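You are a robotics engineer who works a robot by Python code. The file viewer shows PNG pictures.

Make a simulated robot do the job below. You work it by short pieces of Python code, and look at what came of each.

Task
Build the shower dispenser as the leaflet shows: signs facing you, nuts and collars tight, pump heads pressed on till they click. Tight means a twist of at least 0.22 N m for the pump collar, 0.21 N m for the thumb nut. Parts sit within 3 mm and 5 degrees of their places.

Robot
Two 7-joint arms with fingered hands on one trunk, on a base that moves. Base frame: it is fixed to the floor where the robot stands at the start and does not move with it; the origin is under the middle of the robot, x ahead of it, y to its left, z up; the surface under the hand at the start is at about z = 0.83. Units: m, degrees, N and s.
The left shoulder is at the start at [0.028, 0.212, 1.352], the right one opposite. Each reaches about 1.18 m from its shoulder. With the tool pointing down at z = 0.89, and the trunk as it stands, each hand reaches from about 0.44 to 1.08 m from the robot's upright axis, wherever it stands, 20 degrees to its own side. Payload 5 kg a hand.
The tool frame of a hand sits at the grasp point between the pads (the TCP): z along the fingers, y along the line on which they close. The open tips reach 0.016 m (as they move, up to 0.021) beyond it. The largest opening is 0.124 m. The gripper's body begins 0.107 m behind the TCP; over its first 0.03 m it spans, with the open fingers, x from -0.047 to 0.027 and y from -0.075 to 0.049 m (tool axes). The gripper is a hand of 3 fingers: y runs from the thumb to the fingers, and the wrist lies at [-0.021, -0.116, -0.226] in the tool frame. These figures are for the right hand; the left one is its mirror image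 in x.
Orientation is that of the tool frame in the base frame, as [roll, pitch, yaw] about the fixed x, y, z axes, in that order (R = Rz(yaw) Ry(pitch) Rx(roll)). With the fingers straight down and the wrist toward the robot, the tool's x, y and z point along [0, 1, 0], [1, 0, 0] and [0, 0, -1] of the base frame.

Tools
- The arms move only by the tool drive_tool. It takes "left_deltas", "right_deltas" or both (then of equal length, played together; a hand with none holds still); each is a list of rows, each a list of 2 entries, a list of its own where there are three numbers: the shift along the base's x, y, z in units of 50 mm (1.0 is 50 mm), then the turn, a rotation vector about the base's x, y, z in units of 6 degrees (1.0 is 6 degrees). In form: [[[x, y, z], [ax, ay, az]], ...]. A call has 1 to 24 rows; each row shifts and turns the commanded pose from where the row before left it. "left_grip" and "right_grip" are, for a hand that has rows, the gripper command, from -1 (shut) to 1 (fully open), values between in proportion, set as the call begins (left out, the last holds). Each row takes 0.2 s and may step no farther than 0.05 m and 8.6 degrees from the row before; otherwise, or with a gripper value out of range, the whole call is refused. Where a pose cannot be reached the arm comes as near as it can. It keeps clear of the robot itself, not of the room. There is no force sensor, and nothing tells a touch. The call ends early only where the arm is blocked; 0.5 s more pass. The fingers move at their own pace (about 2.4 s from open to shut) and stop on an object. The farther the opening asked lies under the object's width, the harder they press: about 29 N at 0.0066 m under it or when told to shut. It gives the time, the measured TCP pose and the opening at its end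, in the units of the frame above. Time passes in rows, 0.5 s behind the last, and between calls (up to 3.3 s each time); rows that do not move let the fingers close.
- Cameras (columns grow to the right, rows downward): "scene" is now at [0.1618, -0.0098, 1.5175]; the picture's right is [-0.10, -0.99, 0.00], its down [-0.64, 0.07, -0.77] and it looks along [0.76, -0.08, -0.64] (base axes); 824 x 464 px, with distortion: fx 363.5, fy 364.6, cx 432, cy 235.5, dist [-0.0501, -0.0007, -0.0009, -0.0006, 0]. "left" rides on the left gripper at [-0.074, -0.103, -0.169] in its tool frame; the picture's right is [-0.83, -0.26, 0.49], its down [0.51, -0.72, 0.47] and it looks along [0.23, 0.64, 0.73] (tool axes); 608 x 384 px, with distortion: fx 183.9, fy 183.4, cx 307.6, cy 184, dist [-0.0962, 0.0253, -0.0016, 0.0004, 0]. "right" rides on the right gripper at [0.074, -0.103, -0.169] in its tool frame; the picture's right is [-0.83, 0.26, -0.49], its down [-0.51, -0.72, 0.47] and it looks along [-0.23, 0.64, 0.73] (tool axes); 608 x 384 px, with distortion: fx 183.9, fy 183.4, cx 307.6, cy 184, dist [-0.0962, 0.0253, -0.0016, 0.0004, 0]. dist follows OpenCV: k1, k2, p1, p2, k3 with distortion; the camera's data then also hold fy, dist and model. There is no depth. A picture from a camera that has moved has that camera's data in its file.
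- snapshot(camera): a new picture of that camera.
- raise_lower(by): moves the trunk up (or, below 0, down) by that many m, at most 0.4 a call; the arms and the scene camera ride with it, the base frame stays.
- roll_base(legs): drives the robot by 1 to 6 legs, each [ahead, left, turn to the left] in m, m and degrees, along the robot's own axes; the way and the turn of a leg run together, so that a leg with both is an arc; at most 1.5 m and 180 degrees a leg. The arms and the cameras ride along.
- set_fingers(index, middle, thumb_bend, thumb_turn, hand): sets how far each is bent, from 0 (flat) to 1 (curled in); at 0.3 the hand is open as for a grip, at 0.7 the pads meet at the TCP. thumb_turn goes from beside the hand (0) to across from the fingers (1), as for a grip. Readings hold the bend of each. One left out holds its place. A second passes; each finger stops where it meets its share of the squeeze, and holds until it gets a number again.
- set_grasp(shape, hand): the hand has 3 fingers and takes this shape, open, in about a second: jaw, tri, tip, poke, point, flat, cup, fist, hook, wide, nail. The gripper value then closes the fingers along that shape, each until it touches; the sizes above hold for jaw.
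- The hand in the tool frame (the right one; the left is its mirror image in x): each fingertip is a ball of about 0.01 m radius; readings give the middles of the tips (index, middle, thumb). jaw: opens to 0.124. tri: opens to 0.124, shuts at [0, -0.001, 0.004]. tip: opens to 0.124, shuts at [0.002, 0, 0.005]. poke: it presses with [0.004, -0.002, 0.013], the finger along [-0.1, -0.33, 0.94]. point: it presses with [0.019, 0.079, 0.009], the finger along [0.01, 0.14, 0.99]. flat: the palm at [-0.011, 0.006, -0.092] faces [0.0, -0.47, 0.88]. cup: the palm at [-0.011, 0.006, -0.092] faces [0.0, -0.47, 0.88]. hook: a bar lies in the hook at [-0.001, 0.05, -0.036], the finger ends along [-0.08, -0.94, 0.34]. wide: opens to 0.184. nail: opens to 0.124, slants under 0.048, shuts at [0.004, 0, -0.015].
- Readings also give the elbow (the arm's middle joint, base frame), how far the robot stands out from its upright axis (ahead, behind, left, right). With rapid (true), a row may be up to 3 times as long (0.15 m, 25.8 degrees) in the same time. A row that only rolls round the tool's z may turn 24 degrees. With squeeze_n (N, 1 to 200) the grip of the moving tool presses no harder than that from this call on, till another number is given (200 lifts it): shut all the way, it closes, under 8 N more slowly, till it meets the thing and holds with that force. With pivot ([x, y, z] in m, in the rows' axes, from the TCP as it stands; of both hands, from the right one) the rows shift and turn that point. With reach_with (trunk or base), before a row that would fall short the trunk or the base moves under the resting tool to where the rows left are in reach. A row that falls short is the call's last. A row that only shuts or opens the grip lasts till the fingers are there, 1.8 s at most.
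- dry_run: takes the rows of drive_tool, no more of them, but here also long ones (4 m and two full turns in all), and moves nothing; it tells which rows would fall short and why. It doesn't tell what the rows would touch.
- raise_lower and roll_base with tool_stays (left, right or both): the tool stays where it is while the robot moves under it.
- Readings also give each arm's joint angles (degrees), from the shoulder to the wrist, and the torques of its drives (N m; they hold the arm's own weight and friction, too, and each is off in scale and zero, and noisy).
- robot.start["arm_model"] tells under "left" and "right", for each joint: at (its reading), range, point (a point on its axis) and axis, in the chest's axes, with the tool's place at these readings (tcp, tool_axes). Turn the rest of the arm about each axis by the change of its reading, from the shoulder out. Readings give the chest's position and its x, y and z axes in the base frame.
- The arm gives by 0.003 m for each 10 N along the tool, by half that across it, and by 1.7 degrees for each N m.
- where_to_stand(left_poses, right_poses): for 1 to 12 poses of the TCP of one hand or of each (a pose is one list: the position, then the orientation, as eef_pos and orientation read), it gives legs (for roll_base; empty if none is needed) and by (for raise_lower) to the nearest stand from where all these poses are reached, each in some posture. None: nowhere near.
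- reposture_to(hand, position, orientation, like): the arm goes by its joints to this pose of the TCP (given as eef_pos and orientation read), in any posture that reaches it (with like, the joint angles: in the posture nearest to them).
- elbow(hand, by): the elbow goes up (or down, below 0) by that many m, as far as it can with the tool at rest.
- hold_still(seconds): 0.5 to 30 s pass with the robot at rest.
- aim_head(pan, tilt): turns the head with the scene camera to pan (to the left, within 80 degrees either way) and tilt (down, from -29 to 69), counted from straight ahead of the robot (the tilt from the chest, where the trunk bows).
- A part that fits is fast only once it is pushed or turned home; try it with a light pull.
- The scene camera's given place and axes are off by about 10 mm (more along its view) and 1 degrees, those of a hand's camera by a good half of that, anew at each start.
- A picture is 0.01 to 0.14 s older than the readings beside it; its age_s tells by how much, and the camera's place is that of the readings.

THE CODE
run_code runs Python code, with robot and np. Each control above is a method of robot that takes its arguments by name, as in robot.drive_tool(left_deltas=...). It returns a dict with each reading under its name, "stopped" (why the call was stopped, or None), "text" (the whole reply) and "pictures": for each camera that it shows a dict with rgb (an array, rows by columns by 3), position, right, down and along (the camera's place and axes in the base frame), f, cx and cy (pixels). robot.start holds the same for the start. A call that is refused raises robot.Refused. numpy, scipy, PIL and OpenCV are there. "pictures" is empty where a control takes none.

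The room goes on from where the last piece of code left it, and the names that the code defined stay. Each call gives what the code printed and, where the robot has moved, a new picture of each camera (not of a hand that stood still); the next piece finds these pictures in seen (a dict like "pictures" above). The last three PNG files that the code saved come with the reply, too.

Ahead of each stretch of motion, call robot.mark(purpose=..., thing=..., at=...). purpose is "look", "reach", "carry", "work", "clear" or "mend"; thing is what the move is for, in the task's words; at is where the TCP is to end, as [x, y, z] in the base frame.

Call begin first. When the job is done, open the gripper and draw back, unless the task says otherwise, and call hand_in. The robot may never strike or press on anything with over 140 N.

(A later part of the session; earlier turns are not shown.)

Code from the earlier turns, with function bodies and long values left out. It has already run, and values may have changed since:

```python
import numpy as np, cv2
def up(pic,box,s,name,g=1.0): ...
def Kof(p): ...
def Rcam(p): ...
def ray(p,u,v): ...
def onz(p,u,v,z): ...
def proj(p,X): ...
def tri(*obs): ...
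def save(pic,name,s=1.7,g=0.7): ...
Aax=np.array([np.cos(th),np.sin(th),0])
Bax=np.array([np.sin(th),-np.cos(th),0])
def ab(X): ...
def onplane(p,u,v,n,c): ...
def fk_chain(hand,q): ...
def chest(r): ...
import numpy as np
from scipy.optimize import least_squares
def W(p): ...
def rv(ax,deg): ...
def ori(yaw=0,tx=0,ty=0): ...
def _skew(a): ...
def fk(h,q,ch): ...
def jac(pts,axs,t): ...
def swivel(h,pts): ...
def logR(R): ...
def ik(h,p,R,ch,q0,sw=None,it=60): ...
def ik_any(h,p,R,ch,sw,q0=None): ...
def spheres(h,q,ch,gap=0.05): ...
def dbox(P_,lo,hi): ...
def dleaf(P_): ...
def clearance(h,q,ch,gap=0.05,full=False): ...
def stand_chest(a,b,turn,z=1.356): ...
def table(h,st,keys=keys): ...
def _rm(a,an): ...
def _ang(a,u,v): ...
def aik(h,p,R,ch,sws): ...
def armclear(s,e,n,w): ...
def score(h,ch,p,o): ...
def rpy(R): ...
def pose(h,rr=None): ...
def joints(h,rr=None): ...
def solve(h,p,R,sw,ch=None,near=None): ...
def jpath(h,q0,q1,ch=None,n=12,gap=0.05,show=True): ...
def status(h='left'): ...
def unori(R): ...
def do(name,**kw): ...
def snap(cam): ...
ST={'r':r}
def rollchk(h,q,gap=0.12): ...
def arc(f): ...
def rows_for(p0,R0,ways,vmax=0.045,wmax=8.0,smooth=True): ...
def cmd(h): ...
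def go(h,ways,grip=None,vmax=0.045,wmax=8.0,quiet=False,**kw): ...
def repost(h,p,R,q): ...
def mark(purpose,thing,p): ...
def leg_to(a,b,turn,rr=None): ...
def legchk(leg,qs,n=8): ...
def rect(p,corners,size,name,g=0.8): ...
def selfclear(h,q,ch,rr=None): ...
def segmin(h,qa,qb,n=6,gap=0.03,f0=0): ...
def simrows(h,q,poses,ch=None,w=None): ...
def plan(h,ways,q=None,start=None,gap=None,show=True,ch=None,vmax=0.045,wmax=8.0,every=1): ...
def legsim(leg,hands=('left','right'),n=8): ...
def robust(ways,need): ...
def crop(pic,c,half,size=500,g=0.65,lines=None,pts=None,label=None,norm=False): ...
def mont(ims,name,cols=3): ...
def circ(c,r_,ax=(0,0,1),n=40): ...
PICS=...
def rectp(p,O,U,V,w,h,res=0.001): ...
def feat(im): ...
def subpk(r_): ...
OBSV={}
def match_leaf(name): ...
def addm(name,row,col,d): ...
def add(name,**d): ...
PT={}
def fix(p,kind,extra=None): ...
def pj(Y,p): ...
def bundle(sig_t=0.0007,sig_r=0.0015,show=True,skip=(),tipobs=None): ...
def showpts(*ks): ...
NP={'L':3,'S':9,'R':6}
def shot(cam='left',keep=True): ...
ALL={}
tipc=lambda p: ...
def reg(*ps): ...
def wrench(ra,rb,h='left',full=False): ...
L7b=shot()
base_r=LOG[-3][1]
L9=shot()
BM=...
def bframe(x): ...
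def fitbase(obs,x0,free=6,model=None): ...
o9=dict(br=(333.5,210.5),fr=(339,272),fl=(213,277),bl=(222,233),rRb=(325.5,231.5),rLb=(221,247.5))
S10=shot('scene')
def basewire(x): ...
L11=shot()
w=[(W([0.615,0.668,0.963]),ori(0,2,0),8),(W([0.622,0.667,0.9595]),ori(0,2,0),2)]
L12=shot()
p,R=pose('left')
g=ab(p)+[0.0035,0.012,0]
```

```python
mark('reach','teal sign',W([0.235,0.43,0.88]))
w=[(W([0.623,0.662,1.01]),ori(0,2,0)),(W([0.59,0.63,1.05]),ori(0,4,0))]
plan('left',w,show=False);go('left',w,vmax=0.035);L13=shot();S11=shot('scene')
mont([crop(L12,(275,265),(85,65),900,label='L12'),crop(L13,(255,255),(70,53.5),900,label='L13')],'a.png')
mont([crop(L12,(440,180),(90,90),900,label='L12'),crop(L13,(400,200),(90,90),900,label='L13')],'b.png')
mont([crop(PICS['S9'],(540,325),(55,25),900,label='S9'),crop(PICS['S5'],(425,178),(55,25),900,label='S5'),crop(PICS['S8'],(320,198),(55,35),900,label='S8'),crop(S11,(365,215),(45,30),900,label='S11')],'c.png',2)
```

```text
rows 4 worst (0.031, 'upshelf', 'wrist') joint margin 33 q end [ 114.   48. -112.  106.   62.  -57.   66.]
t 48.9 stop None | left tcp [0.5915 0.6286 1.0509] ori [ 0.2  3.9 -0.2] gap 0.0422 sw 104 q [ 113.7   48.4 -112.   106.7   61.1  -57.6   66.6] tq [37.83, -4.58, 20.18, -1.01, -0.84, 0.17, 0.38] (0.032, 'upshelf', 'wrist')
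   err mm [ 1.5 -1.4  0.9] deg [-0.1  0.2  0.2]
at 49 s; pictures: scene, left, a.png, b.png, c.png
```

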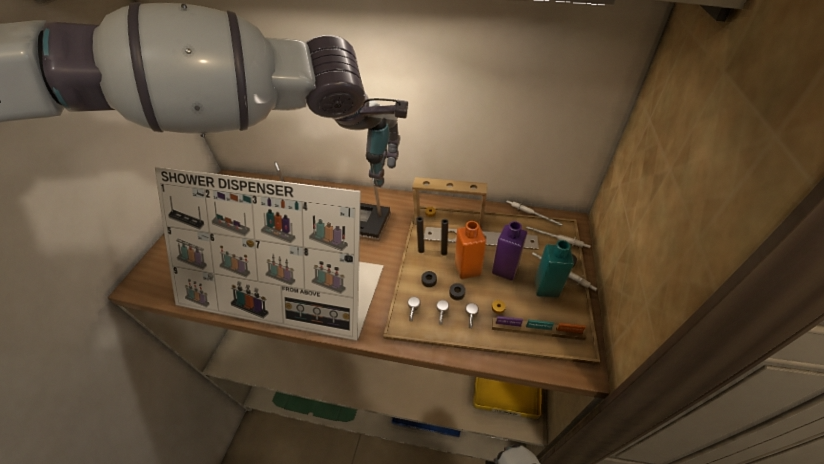

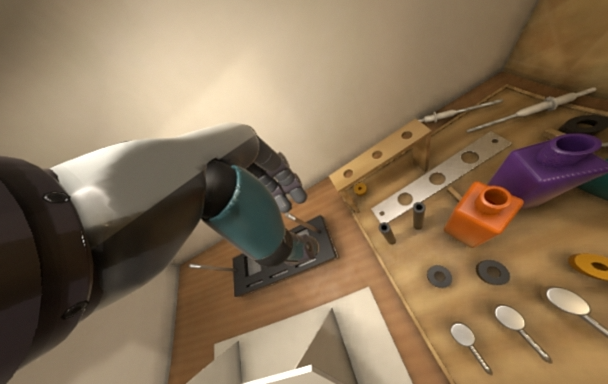

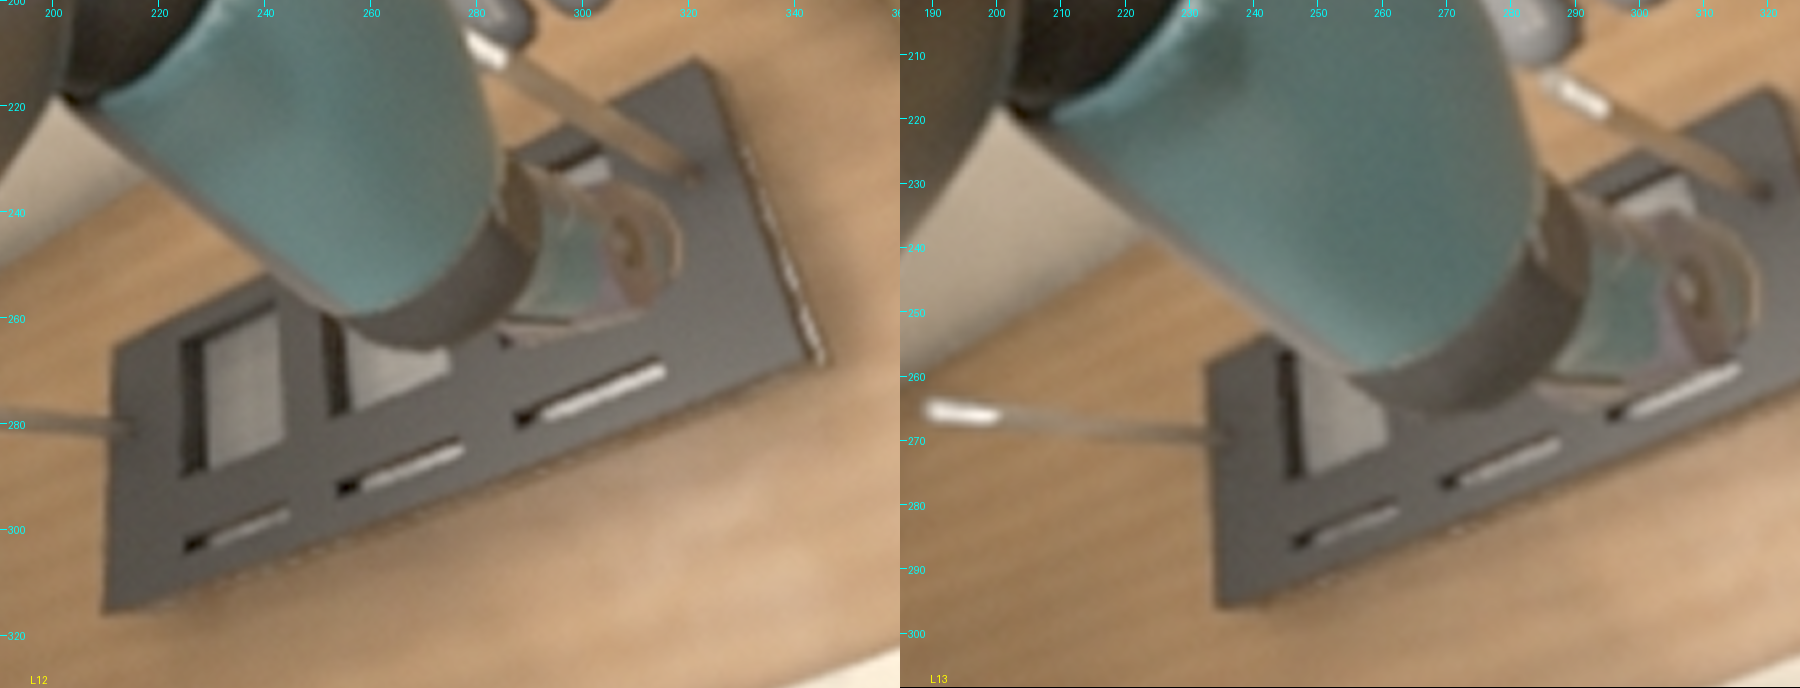

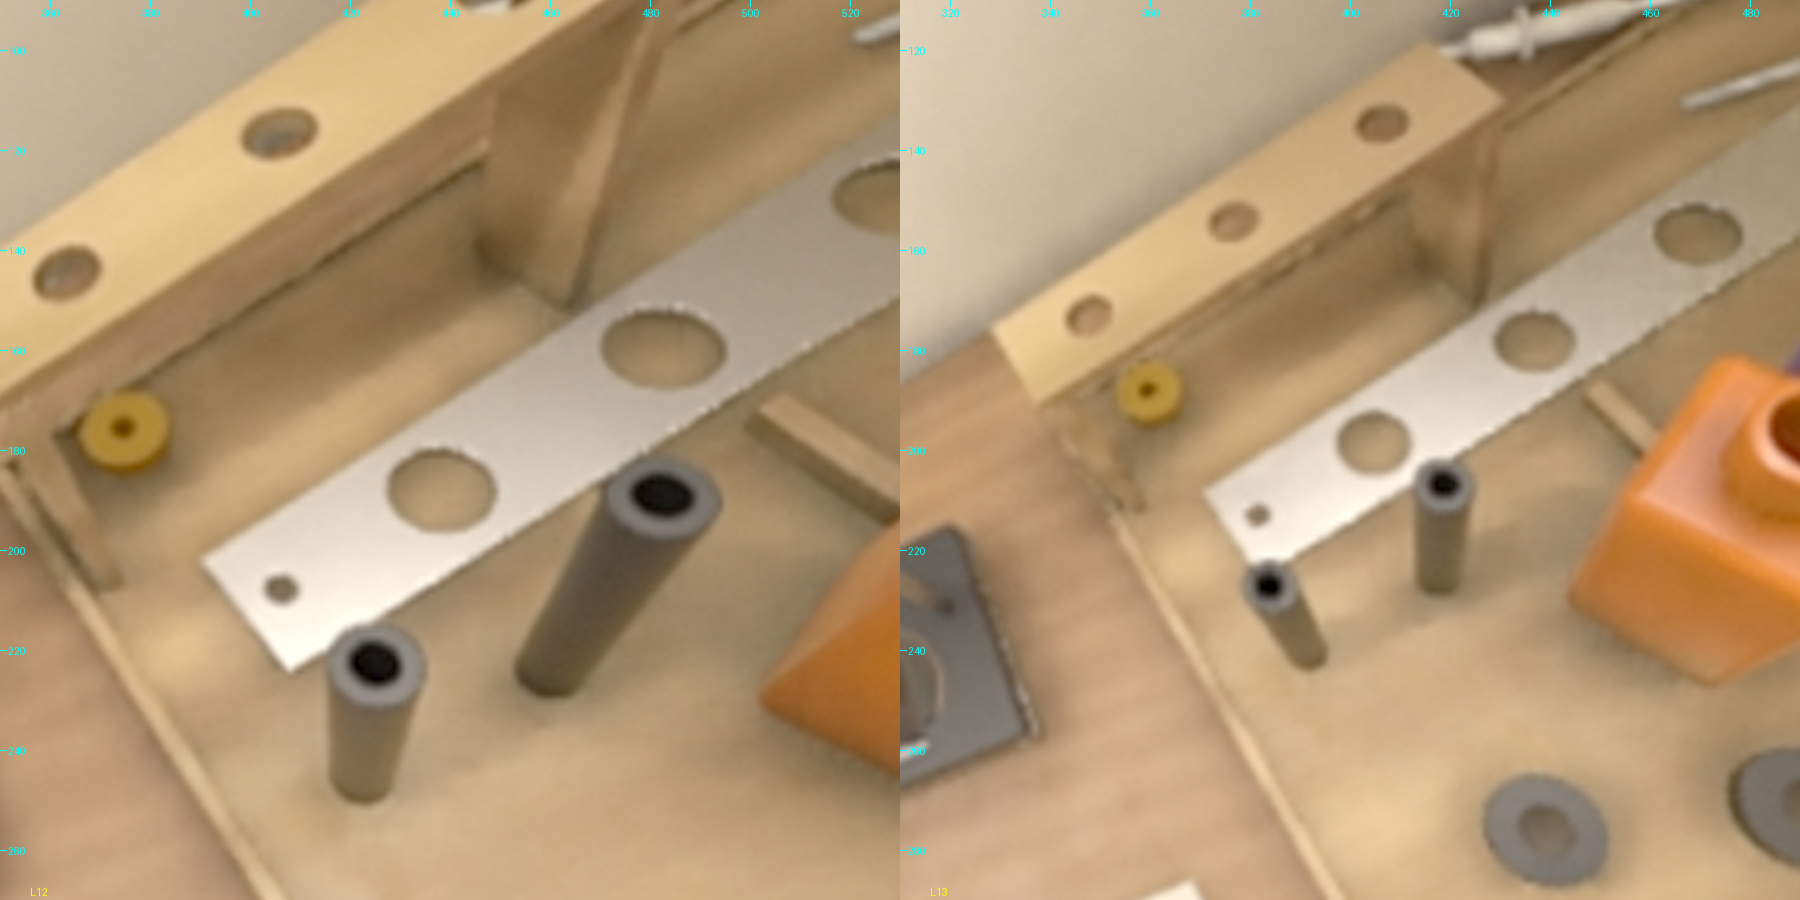

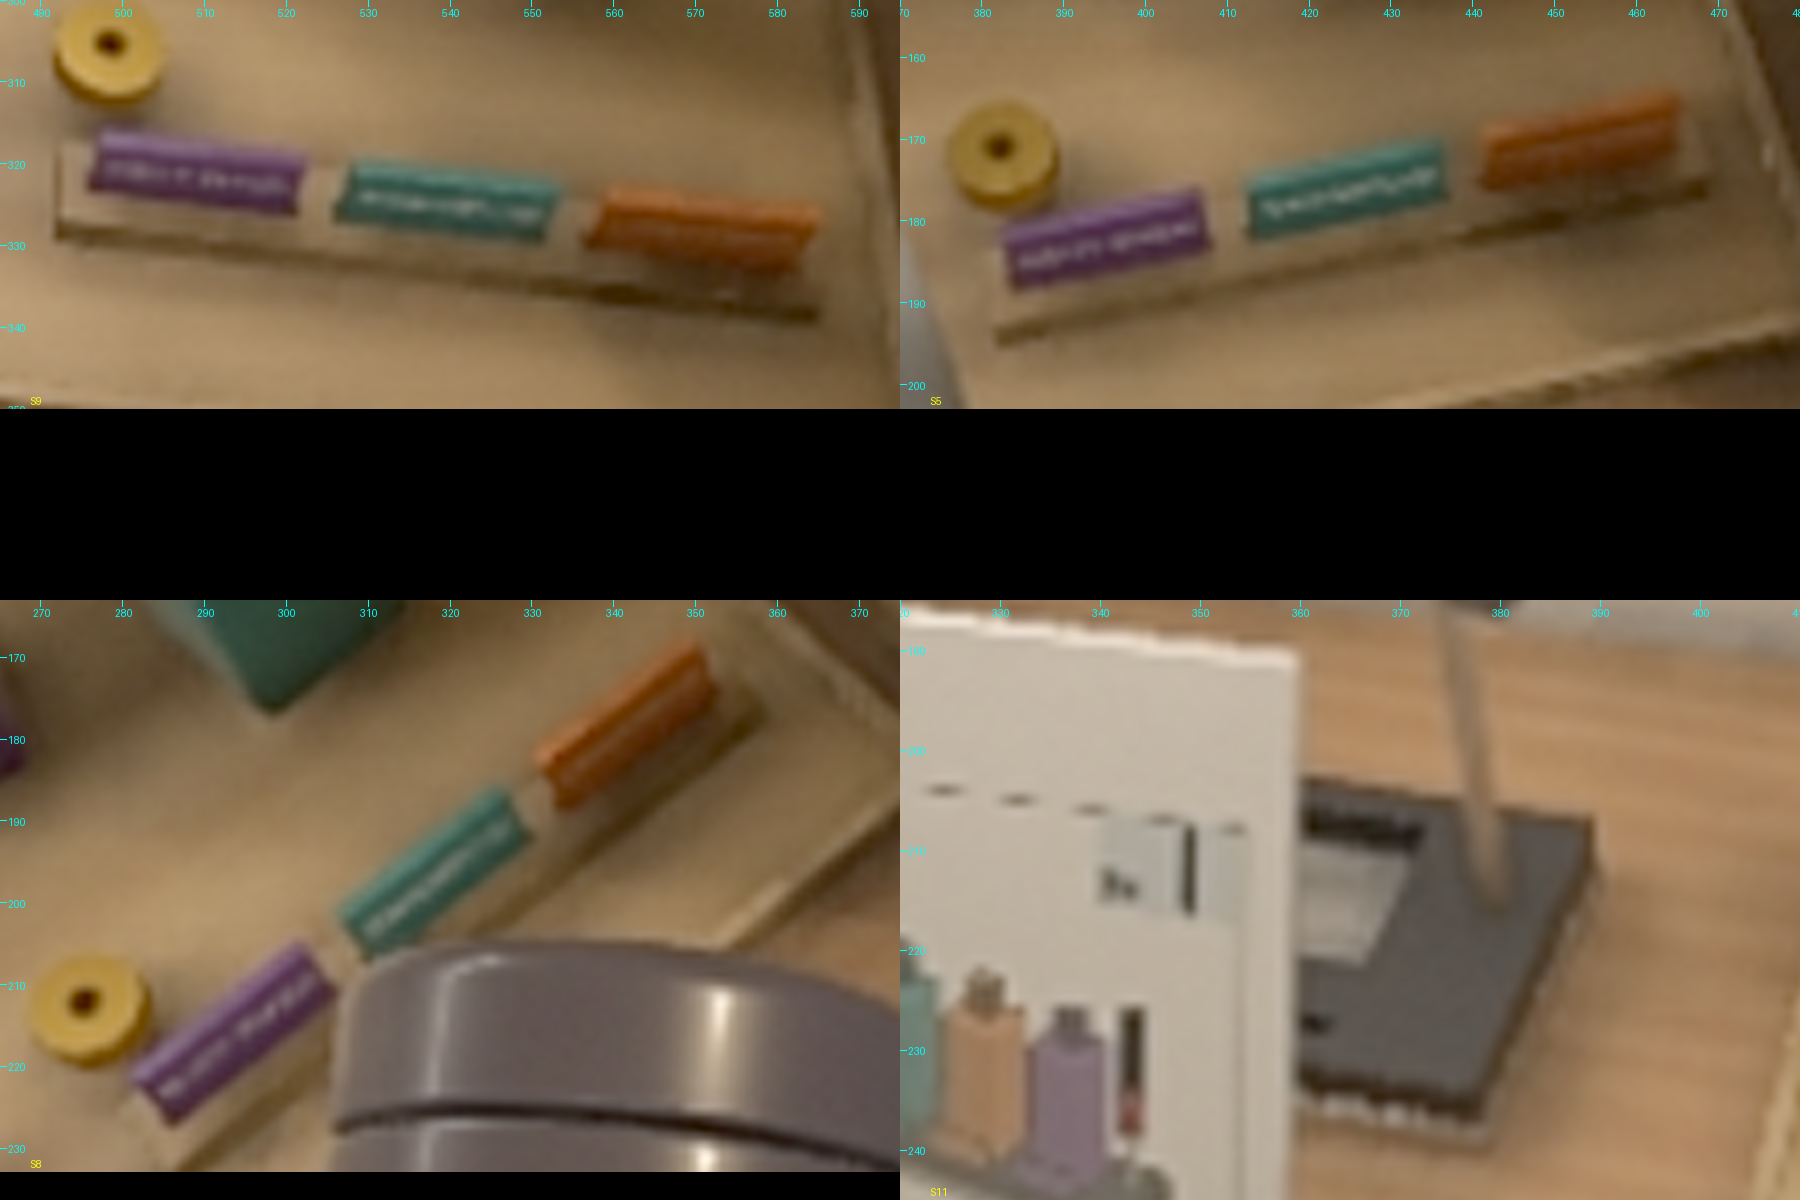

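```python
def addc(name,c,half,size,off,**d):
    if np.isscalar(half): half=(half,half)
    s=size/(2*half[0])
    for k,(x,y) in d.items(): OBSV.setdefault(k,{})[name]=np.array([c[0]-half[0]+(x-off[0])/s,c[1]-half[1]+(y-off[1])/s])
reg(L12,L13,S11)
addc('L12',(275,265),(85,65),900,(0,0),br=(697,59),fr=(808,357),fl=(103,615),bl=(113,348),rRb=(690,174),rLb=(121,430),s1L=(515,420),s1R=(664,370),s2L=(336,490),s2R=(464,448),s3L=(184,547),s3R=(290,513),p3bl=(180,341),p3br=(276,297),p3fl=(180,478),p3fr=(285,438),p2fl=(329,420),p2fr=(452,371),p1br=(603,143),p1fl=(499,350))
addc('L13',(255,255),(70,53.5),900,(900,0),br=(1767,86),fl=(1215,608),bl=(1204,364),rRb=(1758,190),rLb=(1226,438),rR=(1551,86),rL=(928,410),s1L=(1606,416),s1R=(1740,368),s2L=(1439,485),s2R=(1560,444),s3L=(1291,544),s3R=(1397,508),p3fl=(1285,482),p3fr=(1389,442),p1br=(1678,167))
addc('L12',(440,180),90,900,(0,0),sl1=(376,663),sl2=(663,496),nutB=(123,427),barL=(281,589),bar1=(442,490),bar2=(663,348),rack1=(67,273),rack2=(279,133))
addc('L13',(400,200),90,900,(900,0),sl1=(1269,585),sl2=(1444,483),nutB=(1147,389),barL=(1258,514),bar1=(1373,443),bar2=(1534,341),bar3=(1698,234),rack1=(1089,315),rack2=(1233,221),rack3=(1382,123),col1=(1547,828),fr=(1027,737))
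addc('S9',(540,325),(55,25),900,(0,0),nutF=(111,43),spL=(100,139),spR=(308,160),stL=(351,166),stR=(563,187),soL=(608,192),soR=(822,213))
addc('S5',(425,178),(55,25),900,(900,0),nutF=(1000,147),spL=(1000,231),spR=(1204,195),stL=(1245,184),stR=(1441,146),soL=(1481,133),soR=(1678,98))
addc('S8',(320,198),(55,35),900,(0,600),nutF=(85,1001),spL=(134,1077),spR=(304,948),stL=(340,914),stR=(505,791),soL=(540,762),soR=(700,648))
addc('S11',(365,215),(45,30),900,(900,600),br=(1594,819),fr=(1477,1099),rRb=(1493,897),p1br=(1425,823),p1fr=(1365,965),s1R=(1332,1025))
addc('R6',(530,55),(80,55),900,(0,0),spR=(428,117),stL=(463,159),stR=(628,343),soL=(664,375),soR=(846,557))
print('S11 leaf',match_leaf('S11'));OBSV.pop('lf407_300',None)
src7='''
VW={}
def view(name,items,cols=3,size=600,**kw):
    "items: (pic, centre (pixel or 3d), half, optional dict for crop)"
    ims=[];meta=[]
    for it in items:
        p,c,half=it[:3];k=dict(kw);k.update(it[3] if len(it)>3 else {});c=np.round(proj(p,c) if len(c)==3 else c).astype(float)
        if np.isscalar(half): half=(half,half)
        nm=p.get('name') or [n for n in PICS if PICS[n] is p][0]
        ims.append(crop(p,c,half,size,label=nm,**k));meta.append((p,nm,c,half,size))
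    h=max(i.shape[0] for i in ims);w=max(i.shape[1] for i in ims);mont(ims,name+'.png',cols);VW[name]=(meta,w,h,cols)
def uvof(name,x,y):
    meta,w,h,cols=VW[name];i=int(y//h)*cols+int(x//w);p,nm,c,half,size=meta[i];s=size/(2*half[0])
    return p,nm,np.array([c[0]-half[0]+(x%w)/s,c[1]-half[1]+(y%h)/s])
def pick(name,**d):
    for k,lst in d.items():
        for x,y in (lst if isinstance(lst,list) else [lst]):
            p,nm,uv=uvof(name,x,y);OBSV.setdefault(k,{})[nm]=uv
            if nm not in PICS: PICS[nm]=p
def at_z(name,x,y,z):
    p,nm,uv=uvof(name,x,y);return ab(onz(fix(p,nm[0]),*uv,z))
def tri_v(name,*xy):
    o=[uvof(name,x,y) for x,y in xy];X,e=tri(*[(fix(p,nm[0]),*uv) for p,nm,uv in o]);return ab(X),e
'''
open('kin7.py','w').write(src7);exec(src7)
view('a',[(S11,(378,178),22),(S11,(277,168),22),(L13,(520,300),(90,70)),(L13,(540,170),(70,60)),(PICS['S9'],(535,235),(65,55)),(PICS['S8'],(260,135),(65,55))])
bundle();showpts()
```

```text
S11 leaf 40
S [ 6.3 -0.3  2. ] [ 0.14 -0.03  0.88] sd [1.  1.4 1.5] [0.08 0.08 0.08]
L [5.3 5.2 3. ] [0.61 0.7  0.2 ] sd [1.5 1.3 1.8] [0.12 0.15 0.11]
R [1.1 2.5 2.8] [-0.43  0.18 -0.03] sd [1.3 1.1 1.4] [0.13 0.13 0.09]
S0 46 rms 0.16 sl1 [-0.  -0.7] [-0.3 -0.   1.5] [-0.02 -0.01 -0.02]
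S1 39 rms 0.10 lf459_145 [-0.4 -0.1] [-0.  -0.1  0.3] [-0.02 -0.    0.  ]
S2 24 rms 0.08 lf407_95 [-0.3 -0.1] [-0.2  0.1 -0.1] [-0.03 -0.01  0.  ]
S3 36 rms 0.09 lf95_195 [ 0.1 -0.3] [-0.2  0.   0. ] [-0.    0.01  0.  ]
S5 41 rms 0.12 spR [-0.4 -0.1] [ 0.2  0.1 -0.5] [0.01 0.02 0.01]
S7 13 rms 0.19 lf407_145 [-0.5  0.2] [ 0.  -0.1  0. ] [ 0.02 -0.    0.02]
S8 32 rms 0.21 soR [-0.1 -0.7] [ 0.4 -0.2 -0.4] [ 0.05 -0.    0.  ]
S9 60 rms 0.16 soR [-0.1  0.9] [-0.   0.1 -0.7] [-0.01  0.03  0.  ]
L0 34 rms 0.10 lf459_245 [ 0.3 -0.2] [ 0.1 -0.2 -0.3] [ 0.02  0.03 -0.03]
L1 27 rms 0.11 lf303_95 [-0.  -0.4] [-0.2  0.4 -0.6] [-0.05  0.02 -0.  ]
L2 41 rms 0.18 sl2 [0.6 0. ] [-0.2 -0.8 -0.5] [0.   0.01 0.02]
L3 34 rms 0.12 lf459_145 [ 0.1 -0.3] [-0.6 -0.1 -0.2] [-0.03 -0.07 -0.01]
R0 16 rms 0.27 rodRb0 [-1.   0.1] [-0.2  0.3  0.7] [-0.02  0.02  0.02]
R1 17 rms 0.36 rodRb0 [-0.8  1. ] [-0.1  1.1 -0.4] [-0.14  0.    0.05]
R2 12 rms 0.29 rack1 [ 0.3 -0.7] [-0.3 -0.5 -0.4] [ 0.03 -0.07 -0.02]
R3 21 rms 0.27 lf355_245 [ 0.2 -0.6] [0.7 0.2 0.1] [ 0.01  0.   -0.01]
R4 17 rms 0.22 lf355_245 [ 0.3 -0.5] [-0.3 -0.1  0.3] [ 0.   -0.01 -0.01]
R5 8 rms 0.32 sl2 [0.8 0.2] [ 1.1  0.  -0.5] [0.04 0.12 0.02]
R6 5 rms 0.19 stR [-0.2 -0.5] [-0.3 -1.1  0.3] [ 0.02 -0.04 -0.07]
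L4 4 rms 0.28 rodR0 [-0.4 -0.4] [-0.1 -0.1 -0.1] [-0.01  0.01 -0.  ]
L5 4 rms 0.26 rodRb0 [-0.4 -0.3] [-0.2 -0.1  0.1] [ 0.03 -0.03  0.  ]
L12 12 rms 0.97 s1R [-2.3  0.2] [ 3.2 24.1 96.1] [0.05 0.04 0.01]
S11 44 rms 0.80 fr [-0.7 -5.2] [0.1 0.1 0.6] [ 0.   -0.04 -0.03]
sl1 [0.5137 0.6048 0.9463] [1.1 1.  2. ]
sl2 [0.459  0.6071 0.9466] [1.1 1.1 2. ]
nutB [0.515  0.7268 0.8554] [1.6 1.6 2.7]
orange [0.3984 0.5685 0.9844] [1.  1.1 2. ]
barL [0.5029 0.6578 0.8465] [1.3 1.3 2.2]
rack1 [0.5186 0.7044 0.964 ] [1.4 1.3 2.1]
rack2 [0.4648 0.709  0.9638] [2.9 3.3 3.7]
col1 [0.4785 0.522  0.8549] [1.1 1.  2. ]
col2 [0.4126 0.5005 0.8554] [1. 1. 2.]
head1 [0.4964 0.4509 0.8602] [1.  0.9 2. ]
head2 [0.4369 0.4535 0.8605] [1. 1. 2.]
head3 [0.3774 0.4581 0.8582] [3.8 4.7 9.1]
rack3 [0.4096 0.7058 0.9664] [1.3 1.6 2.1]
bar1 [0.4501 0.6604 0.8483] [1.3 1.6 3.6]
rodR0 [0.8737 0.6395 0.9854] [1.9 1.3 2.2]
rodRb0 [0.8748 0.6398 0.8613] [2.1 1.4 2.8]
fr0 [0.8803 0.5789 0.8565] [1.9 1.3 2.7]
br0 [0.8504 0.6694 0.8584] [2.  1.4 2.9]
fl0 [1.1402 0.6639 0.8584] [20.1  9.  10. ]
bl0 [1.0878 0.747  0.8699] [32.1  9.6 15.3]
rodL0 [1.1109 0.7162 0.9851] [6.5 2.1 3.2]
br [0.6235 0.7195 0.851 ] [11.4  7.5 21.4]
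fr [0.6208 0.614  0.881 ] [ 9.5  1.4 32.9]
rRb [0.6353 0.676  0.8672] [2.6 1.7 4. ]
s1R [0.6579 0.6252 0.8874] [ 8.   1.3 31.2]
p1br [0.6617 0.7037 0.8603] [5.3 2.7 8.3]
nutF [0.3233 0.4774 0.854 ] [3.1 4.6 8. ]
spL [0.3256 0.4382 0.8746] [3.1 4.7 8.5]
spR [0.277  0.4407 0.8732] [1.1 1.2 2.1]
stL [0.2661 0.4416 0.8732] [1.1 1.3 2.1]
stR [0.2168 0.4433 0.8734] [1.1 1.4 2.1]
soL [0.2068 0.4442 0.8737] [1.1 1.3 2.1]
soR [0.1574 0.4453 0.8735] [1.1 1.6 2.1]
at 49 s; pictures: a.png
```

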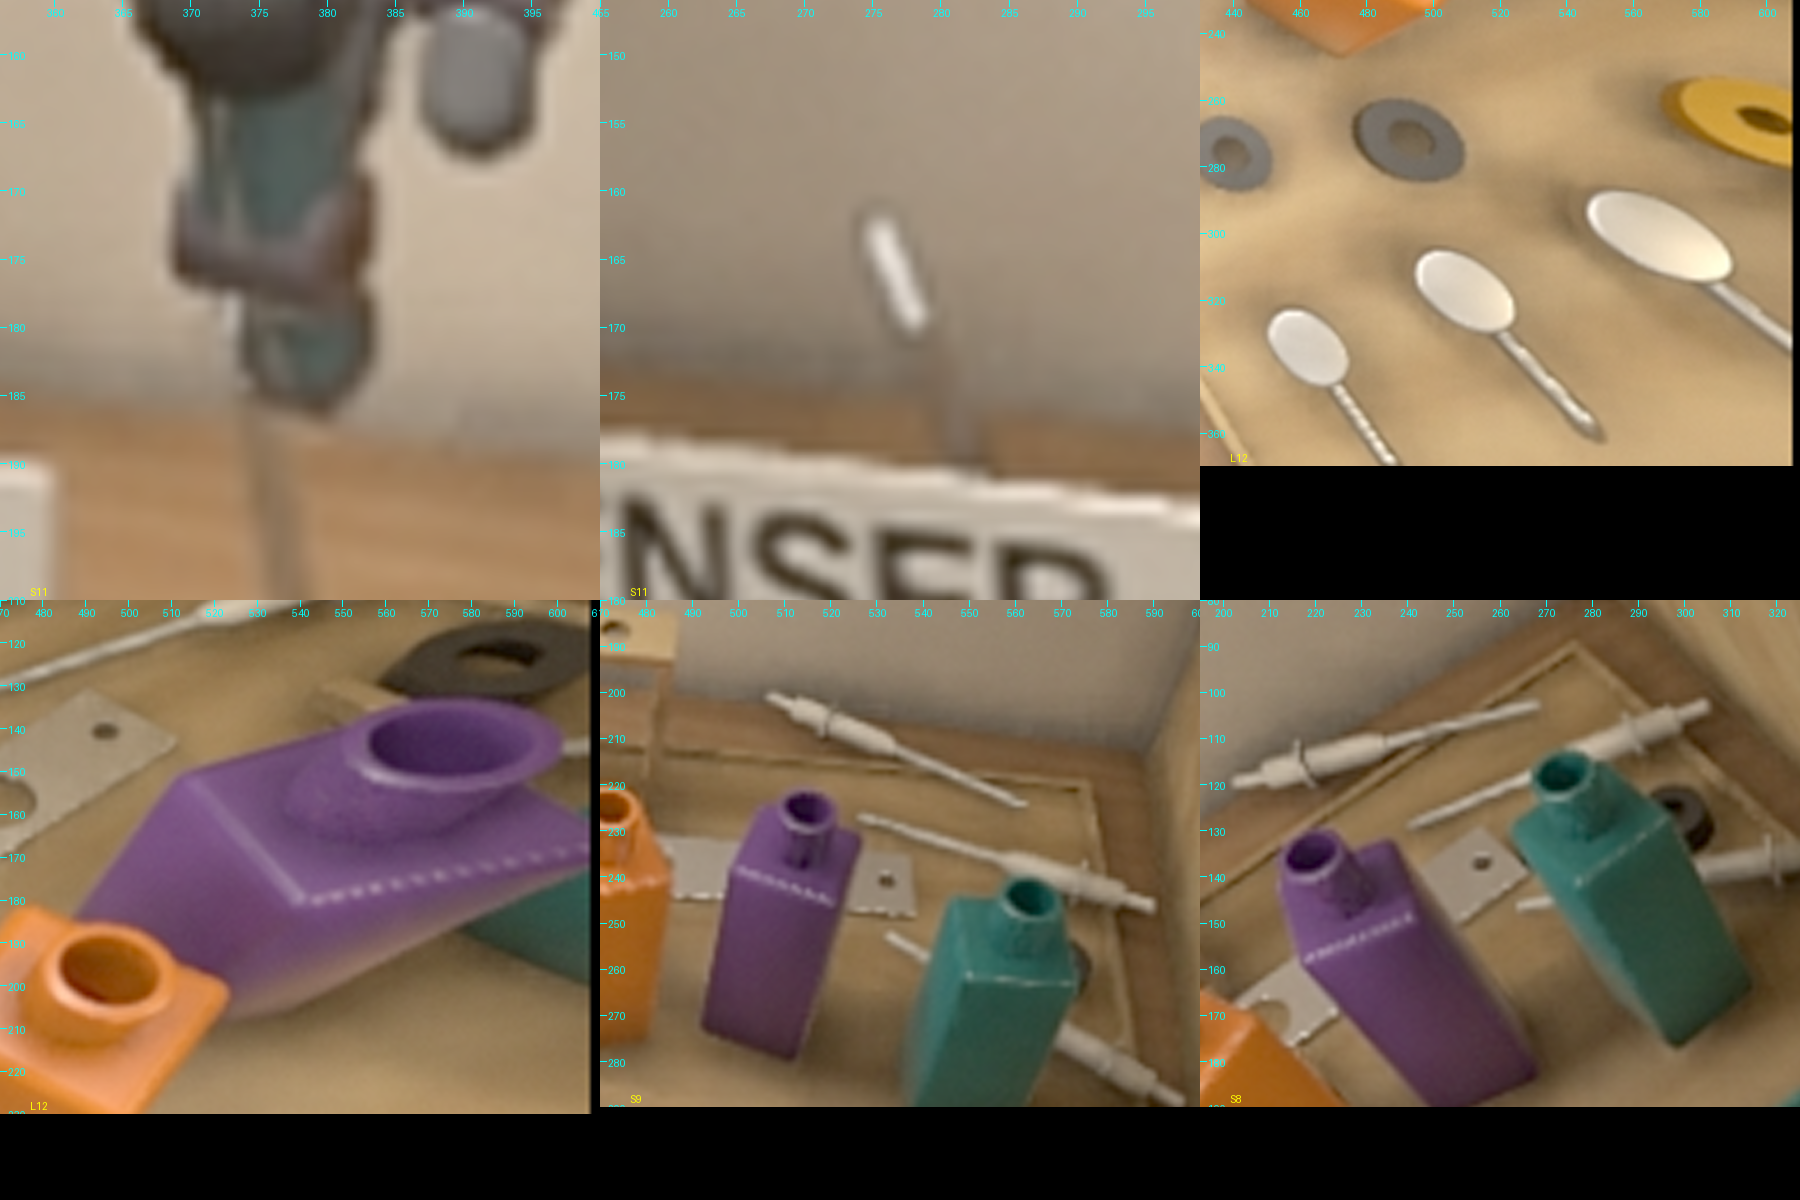

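```python
PICS.pop('L11');PICS.pop('L12');L11['name']='L11';L12['name']='L12';L13['name']='L13';NP['L']=13;ALL.update(L11=L11,L12=L12,L13=L13);reg(L12,L13)
VW['a']=([(m[0],m[0].get('name') or m[1],*m[2:]) for m in VW['a'][0]],*VW['a'][1:])
for k in ('br','fr','rRb','s1R','p1br'): PT.pop(k)
pick('a',rL=(877,216),col2=(1410,140),head1=(1308,348),head2=(1465,291),head3=(1657,236),nutF=(1764,120),barR=[(105,732),(886,881),(1481,863)],purple=[(446,743),(807,808),(1311,857)],teal=[(1030,897),(1563,773)],orange=(110,970))
bundle();showpts()
```

```text
S [ 5.8 -0.9  1.7] [ 0.07 -0.    0.91] sd [1.  1.3 1.4] [0.08 0.08 0.08]
L [5.4 3.4 2.6] [0.42 0.53 0.26] sd [1.3 1.2 1.6] [0.11 0.11 0.1 ]
R [1.1 2.6 3.8] [-0.36  0.12  0.01] sd [1.3 1.1 1.4] [0.11 0.12 0.09]
S0 46 rms 0.16 sl1 [-0.1 -0.7] [-0.2 -0.1  1.2] [ 0.   -0.01 -0.01]
S1 39 rms 0.09 lf459_145 [-0.4 -0. ] [-0.1 -0.2  0.3] [ 0.02 -0.01  0.  ]
S2 24 rms 0.06 lf407_95 [-0.2 -0.1] [-0.1  0.   0. ] [-0.01  0.    0.  ]
S3 36 rms 0.08 lf355_195 [0.2 0.2] [-0.1  0.  -0. ] [-0.   -0.01 -0.  ]
S5 41 rms 0.11 spR [-0.4 -0.1] [ 0.2  0.1 -0.4] [-0.01  0.    0.  ]
S7 13 rms 0.19 lf407_145 [-0.6  0.2] [ 0.1 -0.   0. ] [ 0.01  0.01 -0.  ]
S8 35 rms 0.20 soR [-0.2 -0.8] [ 0.2 -0.2 -0.1] [ 0.01  0.01 -0.02]
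S9 63 rms 0.14 soR [-0.2  0.9] [-0.   0.1 -0.2] [-0.01  0.01  0.02]
L0 34 rms 0.09 lf355_145 [0.1 0.2] [ 0.4 -0.1 -0.5] [0.04 0.05 0.01]
L1 27 rms 0.10 lf303_95 [ 0.  -0.4] [-0.   0.9 -0.5] [-0.07  0.03  0.02]
L2 41 rms 0.16 rack3 [-0.6 -0.5] [ 0.2 -0.2  0.1] [-0.    0.01  0.03]
L3 34 rms 0.10 lf355_300 [-0.1  0.2] [-0.3  0.5  0.2] [-0.02 -0.05  0.02]
R0 16 rms 0.27 rodRb0 [-1.   0.1] [0.  0.4 0.8] [-0.01  0.06  0.02]
R1 17 rms 0.36 rodRb0 [-0.8  0.9] [ 0.2  0.9 -0.5] [-0.16  0.03  0.04]
R2 12 rms 0.24 br0 [-0.6  0.4] [-0.4 -0.9 -0. ] [ 0.07 -0.05 -0.03]
R3 21 rms 0.25 lf355_245 [ 0.2 -0.6] [0.4 0.3 0. ] [ 0.   -0.02  0.01]
R4 17 rms 0.21 lf355_245 [ 0.3 -0.5] [-0.5 -0.1  0.1] [-0.   -0.02 -0.01]
R5 8 rms 0.29 sl2 [0.6 0.4] [ 0.8  0.2 -0.5] [0.01 0.06 0.04]
R6 5 rms 0.17 stR [-0.2 -0.5] [-0.4 -1.2  0.3] [ 0.02 -0.04 -0.08]
L4 4 rms 0.24 rodR0 [-0.3 -0.2] [ 0.1 -0.1 -0.1] [-0.    0.02 -0.01]
L5 4 rms 0.30 rodR0 [0.4 0.5] [-0.1 -0.   0.2] [ 0.03 -0.03  0.  ]
S11 45 rms 0.10 p1br [0.4 0.1] [ 0.   0.  -0.2] [-0.02 -0.01  0.01]
L12 23 rms 0.12 p1br [-0.3  0.3] [-0.4 -0.4 -0. ] [-0.   -0.02 -0.03]
L13 34 rms 0.19 fr [-0.1 -0.8] [ 0.2 -0.1  0.7] [ 0.02 -0.01 -0.05]
sl1 [0.5147 0.6059 0.9446] [1.1 1.  1.9]
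sl2 [0.4598 0.6084 0.9443] [1.1 1.  1.8]
nutB [0.5158 0.729  0.853 ] [1.5 1.4 2.4]
orange [0.3988 0.5694 0.9831] [1.  1.  1.9]
barL [0.504  0.6598 0.8438] [1.2 1.2 2.1]
rack1 [0.5193 0.7052 0.9625] [1.3 1.2 2. ]
rack2 [0.4649 0.7078 0.9624] [1.2 1.4 2. ]
col1 [0.4793 0.5226 0.8534] [1.  1.  1.9]
col2 [0.4134 0.501  0.8536] [1.  0.9 1.9]
head1 [0.4972 0.4513 0.8589] [0.9 0.9 1.9]
head2 [0.4375 0.4539 0.8592] [0.9 0.9 1.9]
head3 [0.3779 0.4565 0.8597] [1.  0.9 2. ]
rack3 [0.4101 0.7085 0.964 ] [1.3 1.7 2.2]
bar1 [0.4508 0.6635 0.8424] [1.2 1.5 3.2]
rodR0 [0.8742 0.6401 0.9853] [1.7 1.2 2. ]
rodRb0 [0.8754 0.6403 0.8614] [1.9 1.4 2.5]
fr0 [0.8809 0.5794 0.8566] [1.7 1.3 2.4]
br0 [0.851  0.6699 0.8587] [1.8 1.4 2.6]
fl0 [1.1414 0.6643 0.8586] [20.3  9.1 10. ]
bl0 [1.0887 0.7474 0.8702] [30.8  9.2 14.6]
rodL0 [1.1106 0.7163 0.9854] [6.3 2.1 3. ]
nutF [0.324  0.4773 0.853 ] [1. 1. 2.]
spL [0.3261 0.4368 0.8759] [3.1 4.6 8.4]
spR [0.2774 0.4407 0.8723] [1.1 1.2 2.1]
stL [0.2665 0.4417 0.8723] [1.1 1.2 2.1]
stR [0.2172 0.4433 0.8724] [1.1 1.3 2.1]
soL [0.2072 0.4443 0.8727] [1.1 1.3 2.1]
soR [0.1578 0.4454 0.8725] [1.1 1.5 2.1]
br [0.6214 0.7173 0.8573] [2.6 1.9 4.2]
fr [0.625  0.6211 0.8535] [1.6 1.2 3. ]
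fl [0.8945 0.632  0.8634] [9.1 3.8 8.1]
bl [0.8881 0.7248 0.8647] [11.9  2.2  9.3]
rRb [0.6369 0.6827 0.8599] [2.4 1.5 3.8]
rLb [0.8646 0.6844 0.8793] [9.9 2.6 8.2]
s1L [0.7141 0.6371 0.8613] [11.6  2.2 17.9]
s1R [0.6639 0.6328 0.86  ] [1.8 1.2 3. ]
s2L [0.7856 0.6401 0.8606] [ 9.2  2.7 10.9]
s2R [0.7352 0.6362 0.8591] [11.   2.5 15.7]
s3L [0.8575 0.6435 0.8593] [9.3 3.3 8.9]
s3R [0.8027 0.6382 0.864 ] [8.9 2.9 9.9]
p3fl [0.8512 0.6641 0.8654] [9.7 2.9 9. ]
p3fr [0.7993 0.6605 0.8665] [10.   2.5 10.6]
p1br [0.6612 0.7053 0.8603] [3.  1.7 4.2]
rL [0.8856 0.6929 0.9852] [3.2 1.5 2.7]
bar2 [0.3788 0.6684 0.8418] [1.5 2.7 4.7]
barR [0.2553 0.6764 0.8435] [1.2 1.6 2.3]
purple [0.3151 0.5828 0.983 ] [1.1 1.1 1.9]
teal [0.2225 0.5496 0.9826] [2.7 6.7 7. ]
at 49 s; pictures: none, as the robot has not moved
```

```python
src8='''
from scipy.ndimage import map_coordinates
def seg(a,b,n=6,lo=0.15,hi=0.85):
    a=np.array(a,float);b=np.array(b,float);t=np.linspace(lo,hi,n)[:,None];d=(b-a)/np.linalg.norm(b-a)
    return a+t*(b-a),np.tile(d,(n,1))
def cat(*s): return np.vstack([x[0] for x in s]),np.vstack([x[1] for x in s])
def ring(c,r_,ax=(0,0,1),n=24,a0=0,a1=360):
    ax=np.array(ax,float);ax/=np.linalg.norm(ax);u=Aax-ax*(Aax@ax);u/=np.linalg.norm(u);v=np.cross(u,ax);t=np.radians(np.linspace(a0,a1,n,endpoint=(a1-a0<360)))[:,None]
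    return np.array(c)+r_*(np.cos(t)*u+np.sin(t)*v),-np.sin(t)*u+np.cos(t)*v
def edgefit(model,x0,pics,scale,rng=(2.5,1.5,1.2),thr=0.03,prior=None,masks=None,show=True):
    "model(x,pic)->(points,tangents); finds the nearest strong edge along each normal"
    x=np.array(x0,float);scale=np.array(scale,float);G=[cv2.GaussianBlur((p['rgb'].astype(np.float32)/255)**0.8,(0,0),0.5) for p in pics]
    for R_ in rng:
        data=[]
        for k,(p,g) in enumerate(zip(pics,G)):
            X,T=model(x,p);u=np.atleast_2d(proj(p,X));t=np.atleast_2d(proj(p,X+1e-4*T))-u;t/=np.linalg.norm(t,axis=1)[:,None];n=np.c_[-t[:,1],t[:,0]]
            s=np.arange(-R_-0.5,R_+0.51,0.1);prof=0
            for o in (-0.7,0,0.7):
                xy=u[:,None]+s[None,:,None]*n[:,None]+o*t[:,None]
                prof=prof+np.stack([map_coordinates(g[...,c],[xy[...,1],xy[...,0]],order=3,mode='nearest') for c in range(3)],-1)/3
            gr=np.linalg.norm(prof[:,10:]-prof[:,:-10],axis=-1);sc=s[5:-5];i=(gr*np.exp(-0.5*(sc/(1.5*R_))**2)).argmax(1);j=np.arange(len(u))
            ok=(i>0)&(i<len(sc)-1)&(gr[j,i]>thr)&(u[:,0]>2)&(u[:,1]>2)&(u[:,0]<g.shape[1]-3)&(u[:,1]<g.shape[0]-3)
            m=(masks[k] if masks else p.get('mask'))
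            if m is not None: ok&=~m[np.clip(u[:,1].round().astype(int),0,m.shape[0]-1),np.clip(u[:,0].round().astype(int),0,m.shape[1]-1)]
            data.append((u+sc[i][:,None]*n,n,ok))
        def res(y):
            o=[(np.sum((np.atleast_2d(proj(p,model(y,p)[0]))-e)*n,1))[ok]/0.3 for p,(e,n,ok) in zip(pics,data)]
            if prior is not None: o.append((y-np.array(x0))/np.array(prior))
            return np.concatenate(o)
        s_=least_squares(res,x,x_scale=scale,loss='cauchy',diff_step=None);x=s_.x
    sd=np.sqrt(np.diag(np.linalg.pinv(s_.jac.T@s_.jac)))
    if show: print('fit',x.round(4),'\\n sd',sd.round(4),'n',[int(d[2].sum()) for d in data],'med px %.2f'%(0.3*np.median(np.abs(s_.fun))))
    return x
def polymask(p,poly):
    m=np.zeros(p['rgb'].shape[:2],np.uint8)
    for pl in poly: cv2.fillPoly(m,[np.array(pl,np.int32)],1)
    return m>0
'''
open('kin8.py','w').write(src8);exec(src8)
G=dict(L=0.25,e=0.0135,yb=-0.0355,yf=0.060,sp=0.0715,pw=0.049,pd=0.049,sy=0.048,sw=0.005,sl=0.052)
GK=list(G)
def base_edges(bx,g):
    o,R=bframe([*bx[:4],0,0]);E=[]
    def rect_(x0,x1,y0,y1,nx,ny,sides='bfrl'):
        if 'b' in sides:E.append(((x0,y0,0),(x1,y0,0),nx))
        if 'f' in sides:E.append(((x0,y1,0),(x1,y1,0),nx))
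        if 'r' in sides:E.append(((x0,y0,0),(x0,y1,0),ny))
        if 'l' in sides:E.append(((x1,y0,0),(x1,y1,0),ny))
    rect_(-g['e'],g['L']+g['e'],g['yb'],g['yf'],24,8)
    for k in (-1,0,1):
        c=g['L']/2+k*g['sp'];rect_(c-g['pw']/2,c+g['pw']/2,-g['pd']/2,g['pd']/2,6,6);rect_(c-g['sl']/2,c+g['sl']/2,g['sy']-g['sw']/2,g['sy']+g['sw']/2,8,1)
    return [(o+R@np.array(a),o+R@np.array(b),n) for a,b,n in E]
thumb_open=[[(0,130),(250,115),(310,180),(308,205),(290,210),(290,228),(321,235),(321,262),(288,267),(255,268),(200,222),(100,330),(0,384)]]
thumb_shut=[[(0,130),(250,115),(320,200),(320,228),(295,238),(265,250),(200,222),(100,330),(0,384)]]
for p in (L12,L13): p['mask']=polymask(p,thumb_open)
for p in (L11,L9): p['mask']=polymask(p,thumb_shut)
L12f,L13f,L11f,S11f=[fix(p,p['name'][0]) for p in (L12,L13,L11,S11)]
for a_,b_ in ((L12f,L12),(L13f,L13),(L11f,L11)): a_['mask']=b_['mask'];a_['name']=b_['name']
S11f['mask']=polymask(S11f,[[(0,0),(361,0),(361,460),(0,460)]]);S11f['name']='S11'
def mdl(x,p):
    g=dict(G);g.update(zip(GK[1:],x[7:]));bx=x[:4] if p['name']!='L11' else [x[4],x[5],x[2],x[6]]
    return cat(*[seg(a,b,n,*((0.15,0.85) if n>1 else (0.5,0.5))) for a,b,n in base_edges(bx,g)])
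x0=[0.6365,0.6825,0.859,2.4,0.7425,0.6665,2.7]+[G[k] for k in GK[1:]]
xb=edgefit(mdl,x0,[L12f,L13f,L11f,S11f],[.001,.001,.001,.3,.001,.001,.3]+[.001]*9,prior=[.003,.003,.002,1,.003,.003,1]+[.002]*9)
G.update(zip(GK[1:],xb[7:]));BX=xb[:4].copy();print({k:round(v,4) for k,v in G.items()})
bl=lambda bx:[np.array([a,b]) for a,b,n in base_edges(bx,G)]
view('a',[(L12f,(278,265),(80,60),dict(lines=bl(BX))),(L11f,(278,258),(80,60),dict(lines=bl([xb[4],xb[5],xb[2],xb[6]]))),(L13f,(280,255),(60,45),dict(lines=bl(BX))),(S11f,(370,220),(32,24),dict(lines=bl(BX)))],2,880)
```

```text
fit [ 0.6351  0.6786  0.8574  2.4782  0.7435  0.6653  2.481   0.0158 -0.0399  0.0597  0.0718  0.0512  0.0458  0.0445  0.      0.0516] 
 sd [0.0008 0.0005 0.001  0.0594 0.0008 0.0005 0.0649 0.0005 0.0003 0.0003 0.0003 0.0003 0.0003 0.0002 0.0001 0.0005] n [133, 88, 149, 22] med px 0.10
{'L': 0.25, 'e': np.float64(0.0158), 'yb': np.float64(-0.0399), 'yf': np.float64(0.0597), 'sp': np.float64(0.0718), 'pw': np.float64(0.0512), 'pd': np.float64(0.0458), 'sy': np.float64(0.0445), 'sw': np.float64(0.0), 'sl': np.float64(0.0516)}
at 49 s; pictures: a.png
```

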